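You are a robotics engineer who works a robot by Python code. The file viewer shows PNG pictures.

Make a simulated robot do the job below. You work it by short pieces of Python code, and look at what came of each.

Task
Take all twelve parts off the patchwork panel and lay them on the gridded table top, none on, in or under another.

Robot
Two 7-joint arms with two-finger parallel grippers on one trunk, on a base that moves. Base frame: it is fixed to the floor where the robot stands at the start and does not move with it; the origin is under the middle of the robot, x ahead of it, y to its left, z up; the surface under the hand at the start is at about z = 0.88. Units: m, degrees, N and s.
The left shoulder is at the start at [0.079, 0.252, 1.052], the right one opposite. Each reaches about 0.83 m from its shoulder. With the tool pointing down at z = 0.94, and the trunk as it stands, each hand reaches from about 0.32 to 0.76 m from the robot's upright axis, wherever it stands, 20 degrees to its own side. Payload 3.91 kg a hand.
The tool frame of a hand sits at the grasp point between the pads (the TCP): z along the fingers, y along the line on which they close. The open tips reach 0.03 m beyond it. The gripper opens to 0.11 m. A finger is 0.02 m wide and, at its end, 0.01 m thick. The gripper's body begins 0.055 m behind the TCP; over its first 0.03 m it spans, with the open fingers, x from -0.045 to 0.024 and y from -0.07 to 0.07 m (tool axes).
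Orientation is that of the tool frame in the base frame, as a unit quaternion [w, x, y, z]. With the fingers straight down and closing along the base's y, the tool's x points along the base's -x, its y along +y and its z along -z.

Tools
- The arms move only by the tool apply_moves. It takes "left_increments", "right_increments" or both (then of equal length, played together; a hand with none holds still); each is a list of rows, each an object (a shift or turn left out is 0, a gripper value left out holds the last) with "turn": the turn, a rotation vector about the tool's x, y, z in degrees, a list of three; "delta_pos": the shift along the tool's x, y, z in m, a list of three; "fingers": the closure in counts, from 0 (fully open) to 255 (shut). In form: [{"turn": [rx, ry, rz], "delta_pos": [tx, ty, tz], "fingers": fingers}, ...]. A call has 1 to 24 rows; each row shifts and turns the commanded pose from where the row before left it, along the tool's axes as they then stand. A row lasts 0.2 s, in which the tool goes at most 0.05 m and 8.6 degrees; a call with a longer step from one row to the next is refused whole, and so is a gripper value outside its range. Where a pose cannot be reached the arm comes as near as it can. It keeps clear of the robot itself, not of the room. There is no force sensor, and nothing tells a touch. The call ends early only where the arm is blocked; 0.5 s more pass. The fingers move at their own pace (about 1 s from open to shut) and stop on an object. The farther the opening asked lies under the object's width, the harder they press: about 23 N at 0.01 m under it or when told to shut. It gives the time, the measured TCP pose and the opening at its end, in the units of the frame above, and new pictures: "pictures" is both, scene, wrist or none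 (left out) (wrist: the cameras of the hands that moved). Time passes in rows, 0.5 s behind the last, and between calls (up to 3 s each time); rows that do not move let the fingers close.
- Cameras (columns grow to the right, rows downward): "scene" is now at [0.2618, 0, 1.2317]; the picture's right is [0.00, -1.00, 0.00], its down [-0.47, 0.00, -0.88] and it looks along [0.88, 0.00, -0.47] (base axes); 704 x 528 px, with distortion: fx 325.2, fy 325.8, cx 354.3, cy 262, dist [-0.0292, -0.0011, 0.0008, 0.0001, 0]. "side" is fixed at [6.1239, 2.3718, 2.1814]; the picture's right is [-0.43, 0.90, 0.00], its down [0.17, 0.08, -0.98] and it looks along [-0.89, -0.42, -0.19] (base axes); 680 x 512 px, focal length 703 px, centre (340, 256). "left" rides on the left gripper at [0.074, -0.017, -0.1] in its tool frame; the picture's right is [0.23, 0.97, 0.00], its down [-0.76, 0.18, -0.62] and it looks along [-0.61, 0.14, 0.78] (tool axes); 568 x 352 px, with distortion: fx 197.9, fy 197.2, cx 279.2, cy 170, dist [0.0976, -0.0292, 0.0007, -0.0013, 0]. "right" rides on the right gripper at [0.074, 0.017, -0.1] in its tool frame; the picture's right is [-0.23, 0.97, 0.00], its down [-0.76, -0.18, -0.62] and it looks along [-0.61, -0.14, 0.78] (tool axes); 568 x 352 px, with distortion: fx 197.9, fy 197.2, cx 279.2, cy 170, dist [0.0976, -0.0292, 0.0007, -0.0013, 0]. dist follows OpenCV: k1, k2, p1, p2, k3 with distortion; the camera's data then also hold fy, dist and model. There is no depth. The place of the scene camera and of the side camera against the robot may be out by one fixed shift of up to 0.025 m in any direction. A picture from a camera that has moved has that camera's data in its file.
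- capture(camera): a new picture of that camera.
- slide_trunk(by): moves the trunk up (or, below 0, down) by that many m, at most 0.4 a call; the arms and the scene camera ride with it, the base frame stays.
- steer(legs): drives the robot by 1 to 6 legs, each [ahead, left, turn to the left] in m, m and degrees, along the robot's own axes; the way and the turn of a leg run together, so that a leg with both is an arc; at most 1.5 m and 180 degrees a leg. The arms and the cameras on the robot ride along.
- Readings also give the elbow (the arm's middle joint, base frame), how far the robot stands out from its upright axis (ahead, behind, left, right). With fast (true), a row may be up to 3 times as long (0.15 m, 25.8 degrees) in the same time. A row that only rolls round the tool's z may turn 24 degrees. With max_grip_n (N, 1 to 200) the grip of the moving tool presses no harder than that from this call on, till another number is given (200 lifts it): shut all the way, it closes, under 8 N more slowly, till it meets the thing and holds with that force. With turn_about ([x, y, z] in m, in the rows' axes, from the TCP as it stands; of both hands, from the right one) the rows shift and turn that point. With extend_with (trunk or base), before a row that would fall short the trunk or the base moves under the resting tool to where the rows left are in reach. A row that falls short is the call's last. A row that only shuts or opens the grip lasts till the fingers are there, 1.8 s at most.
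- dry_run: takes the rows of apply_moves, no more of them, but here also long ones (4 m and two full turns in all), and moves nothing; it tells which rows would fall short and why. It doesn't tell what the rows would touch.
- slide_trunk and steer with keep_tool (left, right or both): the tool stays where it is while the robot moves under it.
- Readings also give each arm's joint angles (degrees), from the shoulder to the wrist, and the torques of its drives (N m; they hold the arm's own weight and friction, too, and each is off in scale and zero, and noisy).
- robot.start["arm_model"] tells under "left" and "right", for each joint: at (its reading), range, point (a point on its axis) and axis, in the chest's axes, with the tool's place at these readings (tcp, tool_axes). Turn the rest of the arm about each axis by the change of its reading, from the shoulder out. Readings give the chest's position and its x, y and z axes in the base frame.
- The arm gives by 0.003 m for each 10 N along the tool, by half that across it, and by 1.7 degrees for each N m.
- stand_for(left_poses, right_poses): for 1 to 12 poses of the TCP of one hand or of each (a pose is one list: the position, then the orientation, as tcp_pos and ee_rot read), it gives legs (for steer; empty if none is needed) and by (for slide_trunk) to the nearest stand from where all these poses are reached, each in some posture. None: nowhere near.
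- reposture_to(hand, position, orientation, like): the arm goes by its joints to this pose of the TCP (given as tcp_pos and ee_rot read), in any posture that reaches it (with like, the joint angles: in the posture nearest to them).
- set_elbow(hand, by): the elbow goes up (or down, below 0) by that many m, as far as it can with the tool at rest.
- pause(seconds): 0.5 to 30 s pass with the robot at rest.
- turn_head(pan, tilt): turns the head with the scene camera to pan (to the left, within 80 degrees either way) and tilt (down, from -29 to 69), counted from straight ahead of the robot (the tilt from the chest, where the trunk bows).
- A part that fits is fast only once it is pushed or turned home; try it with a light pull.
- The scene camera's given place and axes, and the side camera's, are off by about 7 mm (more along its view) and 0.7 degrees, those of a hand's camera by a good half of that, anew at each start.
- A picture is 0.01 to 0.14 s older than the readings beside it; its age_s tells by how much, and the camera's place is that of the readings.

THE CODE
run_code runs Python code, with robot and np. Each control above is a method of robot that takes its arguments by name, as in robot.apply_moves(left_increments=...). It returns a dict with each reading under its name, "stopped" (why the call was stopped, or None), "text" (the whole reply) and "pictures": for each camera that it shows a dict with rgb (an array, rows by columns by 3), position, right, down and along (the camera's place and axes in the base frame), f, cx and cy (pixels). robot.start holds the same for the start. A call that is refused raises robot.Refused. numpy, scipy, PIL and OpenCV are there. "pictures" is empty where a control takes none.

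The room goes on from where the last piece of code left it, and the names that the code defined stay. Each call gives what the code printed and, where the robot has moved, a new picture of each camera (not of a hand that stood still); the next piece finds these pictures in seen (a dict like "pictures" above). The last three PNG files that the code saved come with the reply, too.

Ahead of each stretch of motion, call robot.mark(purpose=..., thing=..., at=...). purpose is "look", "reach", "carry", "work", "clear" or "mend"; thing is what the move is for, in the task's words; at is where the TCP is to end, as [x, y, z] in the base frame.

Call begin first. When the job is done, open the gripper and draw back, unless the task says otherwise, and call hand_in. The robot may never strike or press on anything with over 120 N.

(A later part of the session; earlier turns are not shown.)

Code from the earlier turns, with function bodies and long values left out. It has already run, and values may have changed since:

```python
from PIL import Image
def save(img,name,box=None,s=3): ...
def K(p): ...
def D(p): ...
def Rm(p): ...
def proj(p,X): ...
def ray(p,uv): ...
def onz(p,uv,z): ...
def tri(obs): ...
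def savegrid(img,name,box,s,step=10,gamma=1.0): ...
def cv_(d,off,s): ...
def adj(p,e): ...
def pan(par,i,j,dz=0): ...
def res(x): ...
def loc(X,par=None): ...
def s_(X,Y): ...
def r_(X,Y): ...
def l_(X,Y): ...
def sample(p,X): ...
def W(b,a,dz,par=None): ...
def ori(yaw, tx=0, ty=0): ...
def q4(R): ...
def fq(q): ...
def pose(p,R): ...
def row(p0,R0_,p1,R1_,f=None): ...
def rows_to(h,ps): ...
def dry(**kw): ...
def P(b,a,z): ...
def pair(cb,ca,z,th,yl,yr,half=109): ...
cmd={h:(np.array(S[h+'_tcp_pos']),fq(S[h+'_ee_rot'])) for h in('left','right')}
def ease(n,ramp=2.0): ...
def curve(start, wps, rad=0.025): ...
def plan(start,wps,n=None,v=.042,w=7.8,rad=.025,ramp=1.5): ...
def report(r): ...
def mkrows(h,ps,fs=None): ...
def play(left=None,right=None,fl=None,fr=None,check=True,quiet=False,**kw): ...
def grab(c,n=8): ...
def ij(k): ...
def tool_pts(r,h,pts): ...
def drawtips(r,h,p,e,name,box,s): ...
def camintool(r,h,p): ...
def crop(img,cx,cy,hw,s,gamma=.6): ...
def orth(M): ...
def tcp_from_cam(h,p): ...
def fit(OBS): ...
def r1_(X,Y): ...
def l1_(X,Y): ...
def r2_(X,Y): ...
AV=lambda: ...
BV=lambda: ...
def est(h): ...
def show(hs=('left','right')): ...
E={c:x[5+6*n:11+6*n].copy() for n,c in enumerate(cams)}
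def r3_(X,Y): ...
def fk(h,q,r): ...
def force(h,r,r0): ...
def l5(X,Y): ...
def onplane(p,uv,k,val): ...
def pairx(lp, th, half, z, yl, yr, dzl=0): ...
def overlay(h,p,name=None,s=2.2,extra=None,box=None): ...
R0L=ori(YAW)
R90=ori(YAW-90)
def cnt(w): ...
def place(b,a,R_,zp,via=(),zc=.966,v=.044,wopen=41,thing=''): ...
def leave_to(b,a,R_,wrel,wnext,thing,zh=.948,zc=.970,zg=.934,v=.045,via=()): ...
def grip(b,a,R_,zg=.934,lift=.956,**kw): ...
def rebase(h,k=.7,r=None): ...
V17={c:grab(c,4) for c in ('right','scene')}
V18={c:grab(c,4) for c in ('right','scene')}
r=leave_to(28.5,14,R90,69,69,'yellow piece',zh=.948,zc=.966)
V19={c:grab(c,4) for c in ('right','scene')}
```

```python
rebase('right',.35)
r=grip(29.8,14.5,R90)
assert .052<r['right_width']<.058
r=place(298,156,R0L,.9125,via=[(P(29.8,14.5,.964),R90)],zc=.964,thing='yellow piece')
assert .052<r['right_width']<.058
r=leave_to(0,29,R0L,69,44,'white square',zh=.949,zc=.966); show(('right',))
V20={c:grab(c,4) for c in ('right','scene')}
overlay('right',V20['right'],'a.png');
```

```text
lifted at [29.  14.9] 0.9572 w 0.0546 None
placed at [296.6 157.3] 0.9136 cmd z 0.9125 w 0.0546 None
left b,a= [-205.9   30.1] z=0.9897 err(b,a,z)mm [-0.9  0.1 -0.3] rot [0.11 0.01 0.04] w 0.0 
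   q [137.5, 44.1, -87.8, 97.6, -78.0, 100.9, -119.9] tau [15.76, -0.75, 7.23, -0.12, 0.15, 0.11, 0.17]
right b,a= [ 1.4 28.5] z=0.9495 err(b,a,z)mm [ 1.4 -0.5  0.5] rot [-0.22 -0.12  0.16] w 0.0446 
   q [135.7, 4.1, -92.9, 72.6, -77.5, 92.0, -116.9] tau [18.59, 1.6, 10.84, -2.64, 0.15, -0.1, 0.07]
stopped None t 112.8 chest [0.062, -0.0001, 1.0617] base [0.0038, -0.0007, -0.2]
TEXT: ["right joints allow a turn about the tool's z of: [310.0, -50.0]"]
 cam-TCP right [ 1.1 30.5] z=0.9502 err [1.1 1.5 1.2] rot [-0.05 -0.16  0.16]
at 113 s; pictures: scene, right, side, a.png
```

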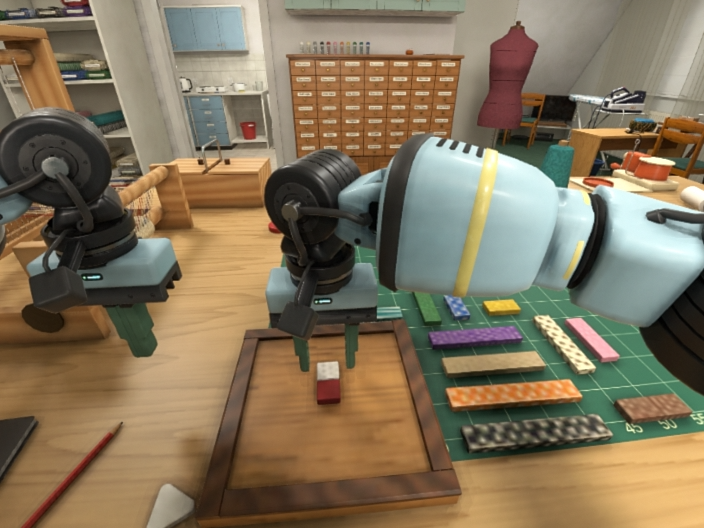

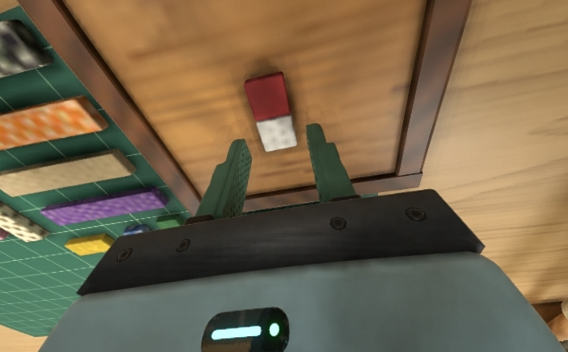

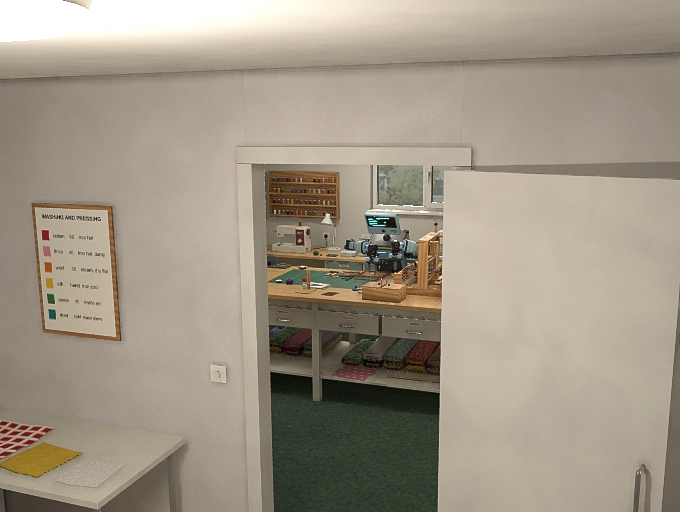

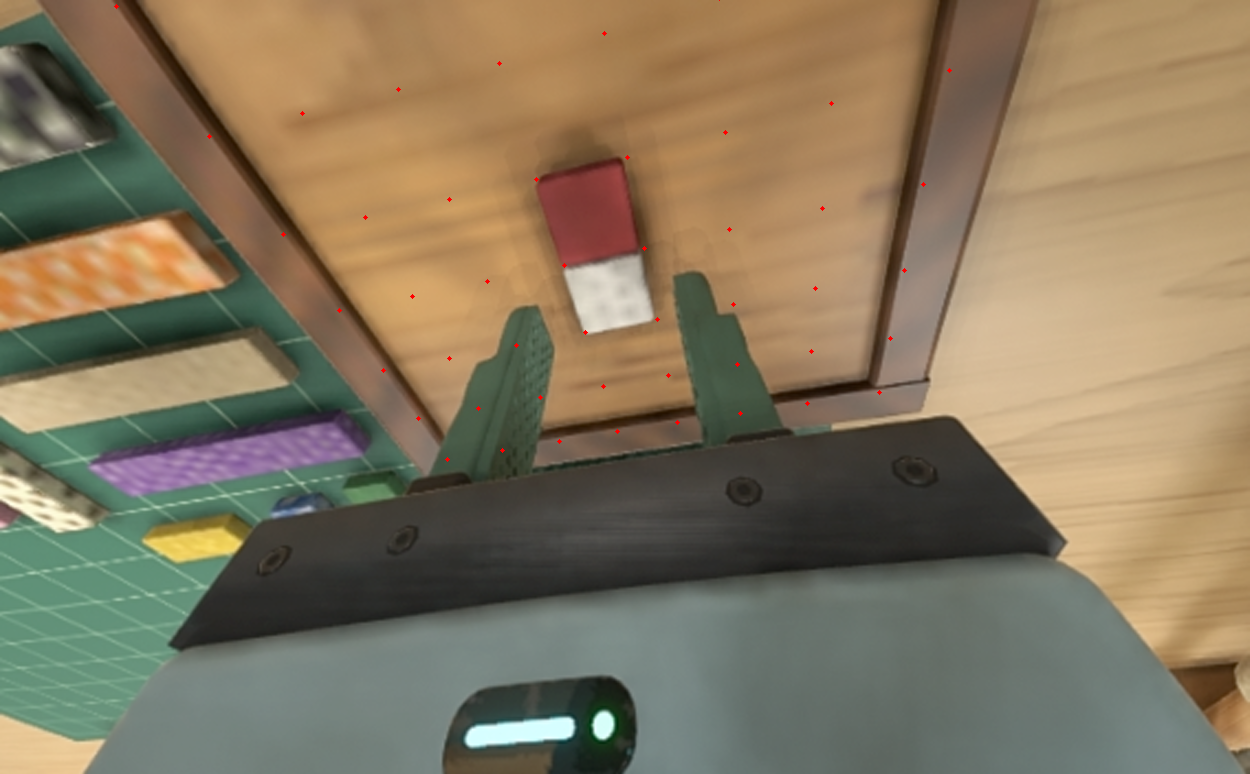

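```python
rebase('right',.4)
r=grip(0,29.5,R0L)
assert .024<r['right_width']<.030
r=place(388,-6,R0L,.9125,via=[(P(0,29.5,.964),R0L)],zc=.964,thing='white square')
assert .024<r['right_width']<.030
end=P(450,-70,1.03)
robot.mark(purpose="clear",thing="white square",at=[float(v) for v in end])
p,Rc=cmd['right']; q=p.copy(); q[2]=.975
T=[(p,Rc)]+plan((p,Rc),[(q,Rc),(end,Rc)],rad=.03,v=.04)
r=play(right=T,fr={0:cnt(42),4:0})
V21={c:grab(c,8) for c in ('right','scene','left')}
savegrid(V21['scene']['rgb'],'a.png',(180,255,704,528),2.7,step=20,gamma=.85)
xx,yy=np.meshgrid(np.arange(.85,.36,-.0006),np.arange(.22,-.55,-.0006),indexing='ij')
Image.fromarray(np.clip(sample(adj(V21['scene'],E['scene']),np.stack([xx,yy,0*xx+.887],-1)),0,255).astype(np.uint8)).save('b.png')
```

```text
lifted at [-0.1 32. ] 0.9563 w 0.0267 None
placed at [387.5  -3. ] 0.9153 cmd z 0.9125 w 0.0267 None
left b,a= [-206.1   30.1] z=0.9897 err(b,a,z)mm [-1.1  0.1 -0.3] rot [0.11 0.01 0.04] w 0.0 
   q [136.9, 44.2, -88.0, 97.7, -78.2, 100.5, -119.9] tau [15.77, -1.35, 7.05, -0.21, 0.11, 0.16, 0.18]
right b,a= [446.1 -70.2] z=1.0301 err(b,a,z)mm [-3.9 -0.2  0.1] rot [0.11 0.01 0.16] w 0.1098 
   q [144.7, 67.2, -89.9, 95.9, -78.9, 109.2, -154.7] tau [12.78, -4.19, 11.26, -2.19, 0.04, 0.07, 0.06]
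stopped None t 120.5 chest [0.0613, -0.001, 1.0661] base [0.0038, -0.0006, -0.2]
TEXT: ["right joints allow a turn about the tool's z of: [330.0, -10.0]"]
at 121 s; pictures: scene, right, side, a.png, b.png
```

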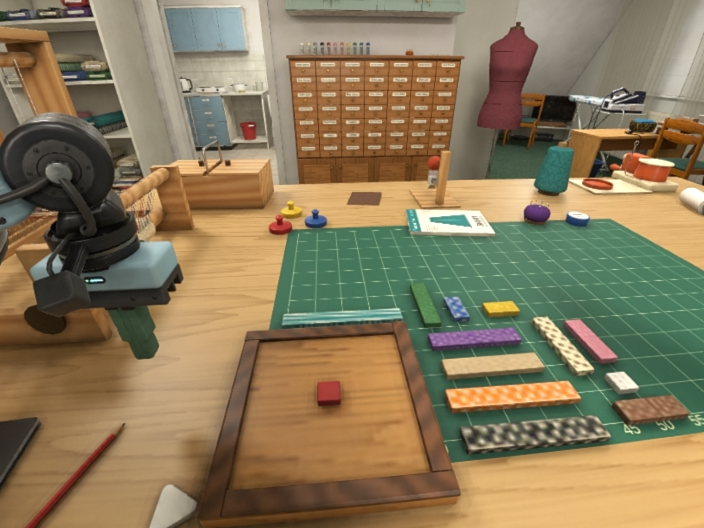

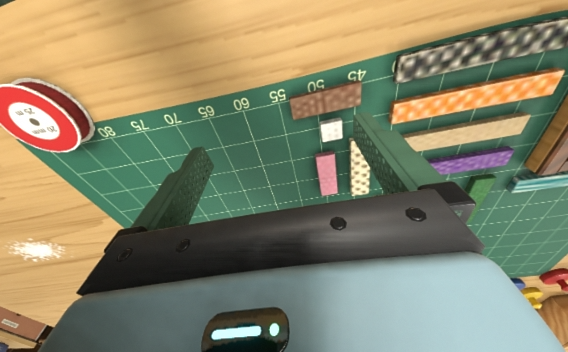

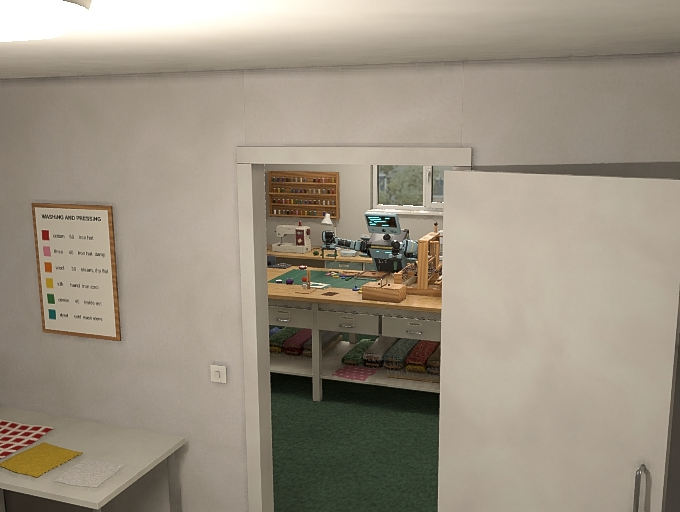

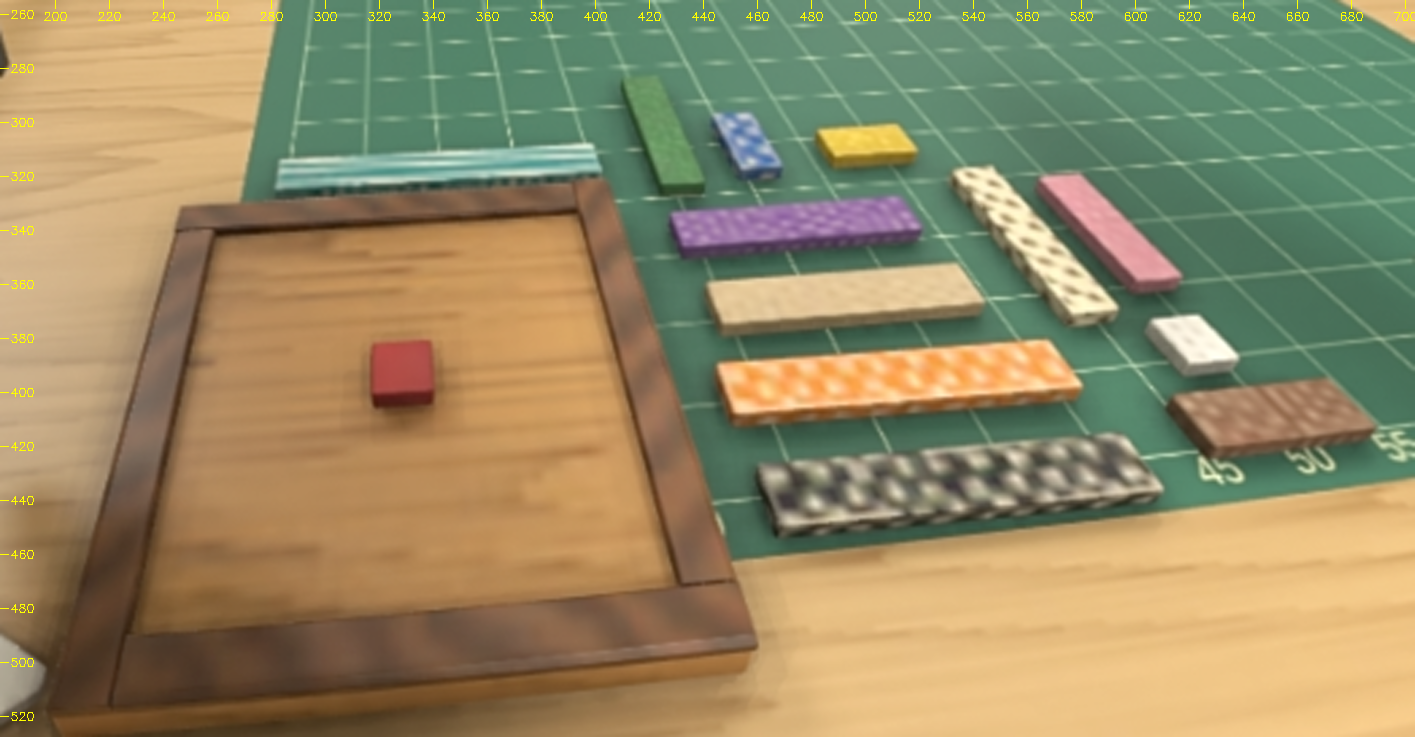

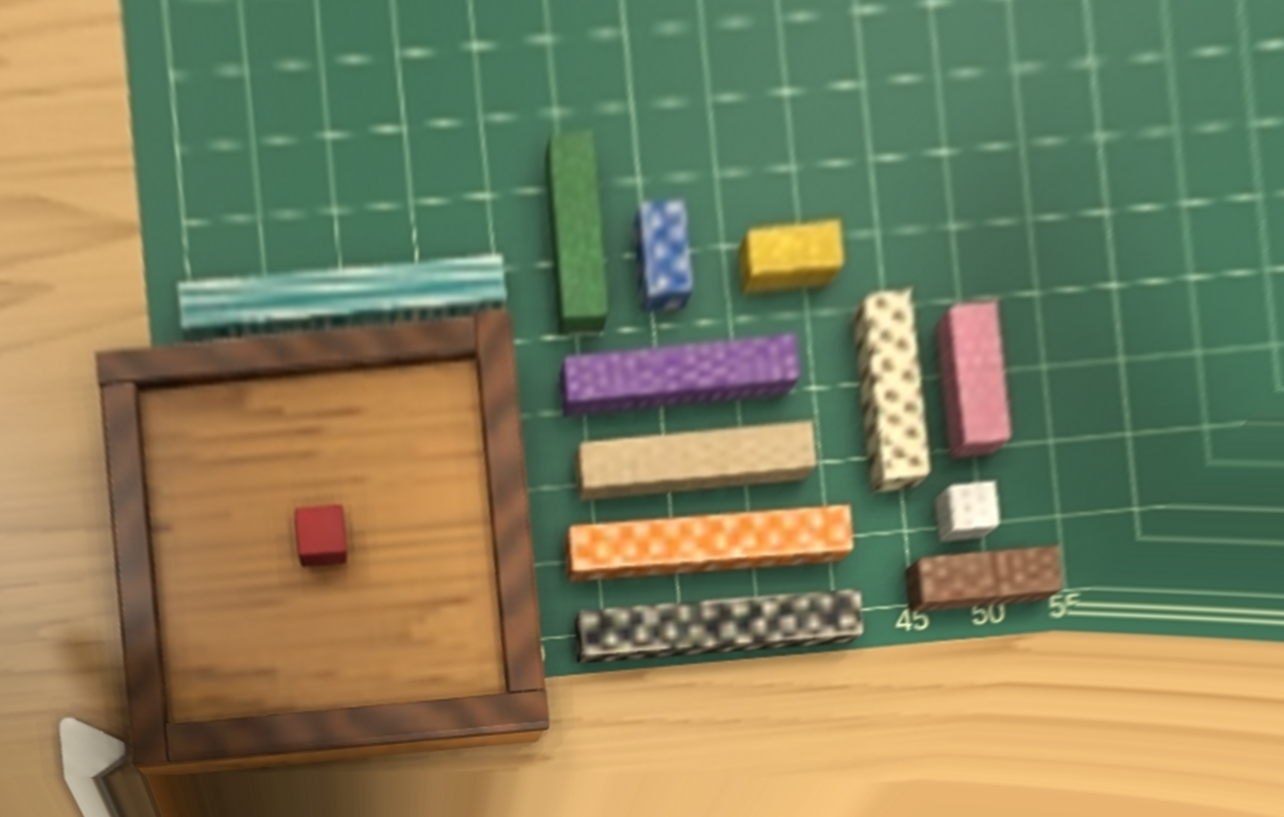

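```python
end=P(-215,-20,1.04)
robot.mark(purpose="clear",thing="patchwork panel",at=[float(v) for v in end])
r=play(left=plan(cmd['left'],[(end,R0L)],n=5),fl={0:0})
```

```text
left b,a= [-215.6  -19.8] z=1.0391 err(b,a,z)mm [-0.6  0.2 -0.9] rot [0.22 0.24 0.04] w 0.1098 
   q [141.7, 47.8, -83.9, 105.2, -71.8, 106.1, -114.1] tau [14.29, -2.33, 6.6, -0.93, 0.2, 0.21, 0.2]
right b,a= [446.1 -70.3] z=1.0299 err(b,a,z)mm [-3.9 -0.3 -0.1] rot [ 0.12 -0.11 -0.07] w 0.1098 
   q [144.7, 67.2, -90.0, 95.9, -78.9, 109.2, -154.7] tau [12.98, -3.95, 11.13, -2.21, 0.08, 0.06, 0.03]
stopped None t 122.0 chest [0.0613, -0.001, 1.0661] base [0.0038, -0.0006, -0.2]
TEXT: ["left joints allow a turn about the tool's z of: [60.0, -290.0]"]
at 122 s; pictures: scene, left, side
```

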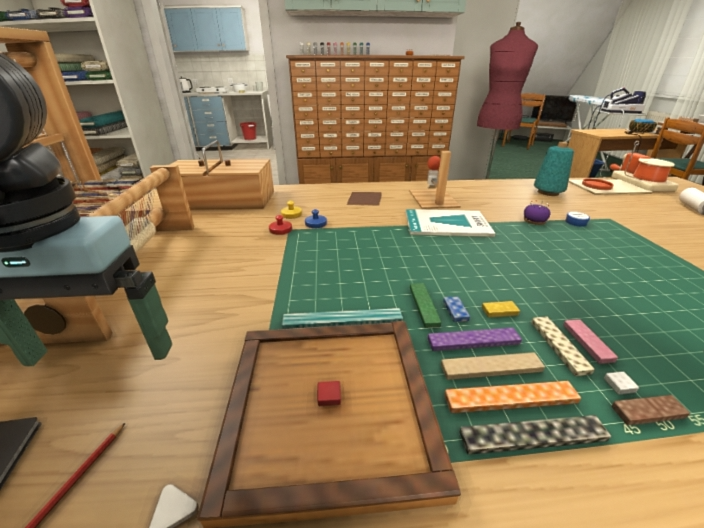

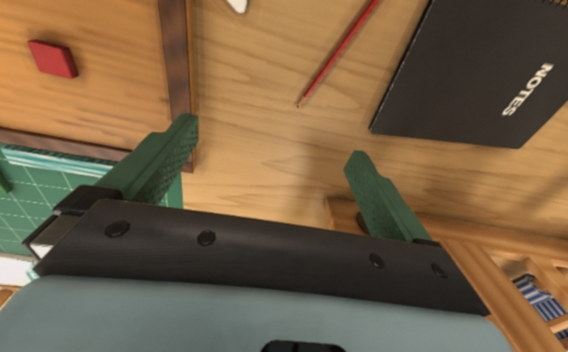

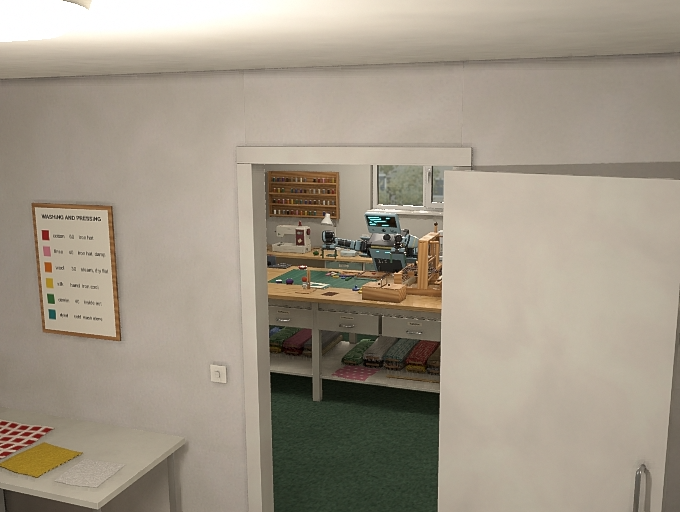

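Request:
hand_in()

```text
Handed in.
```

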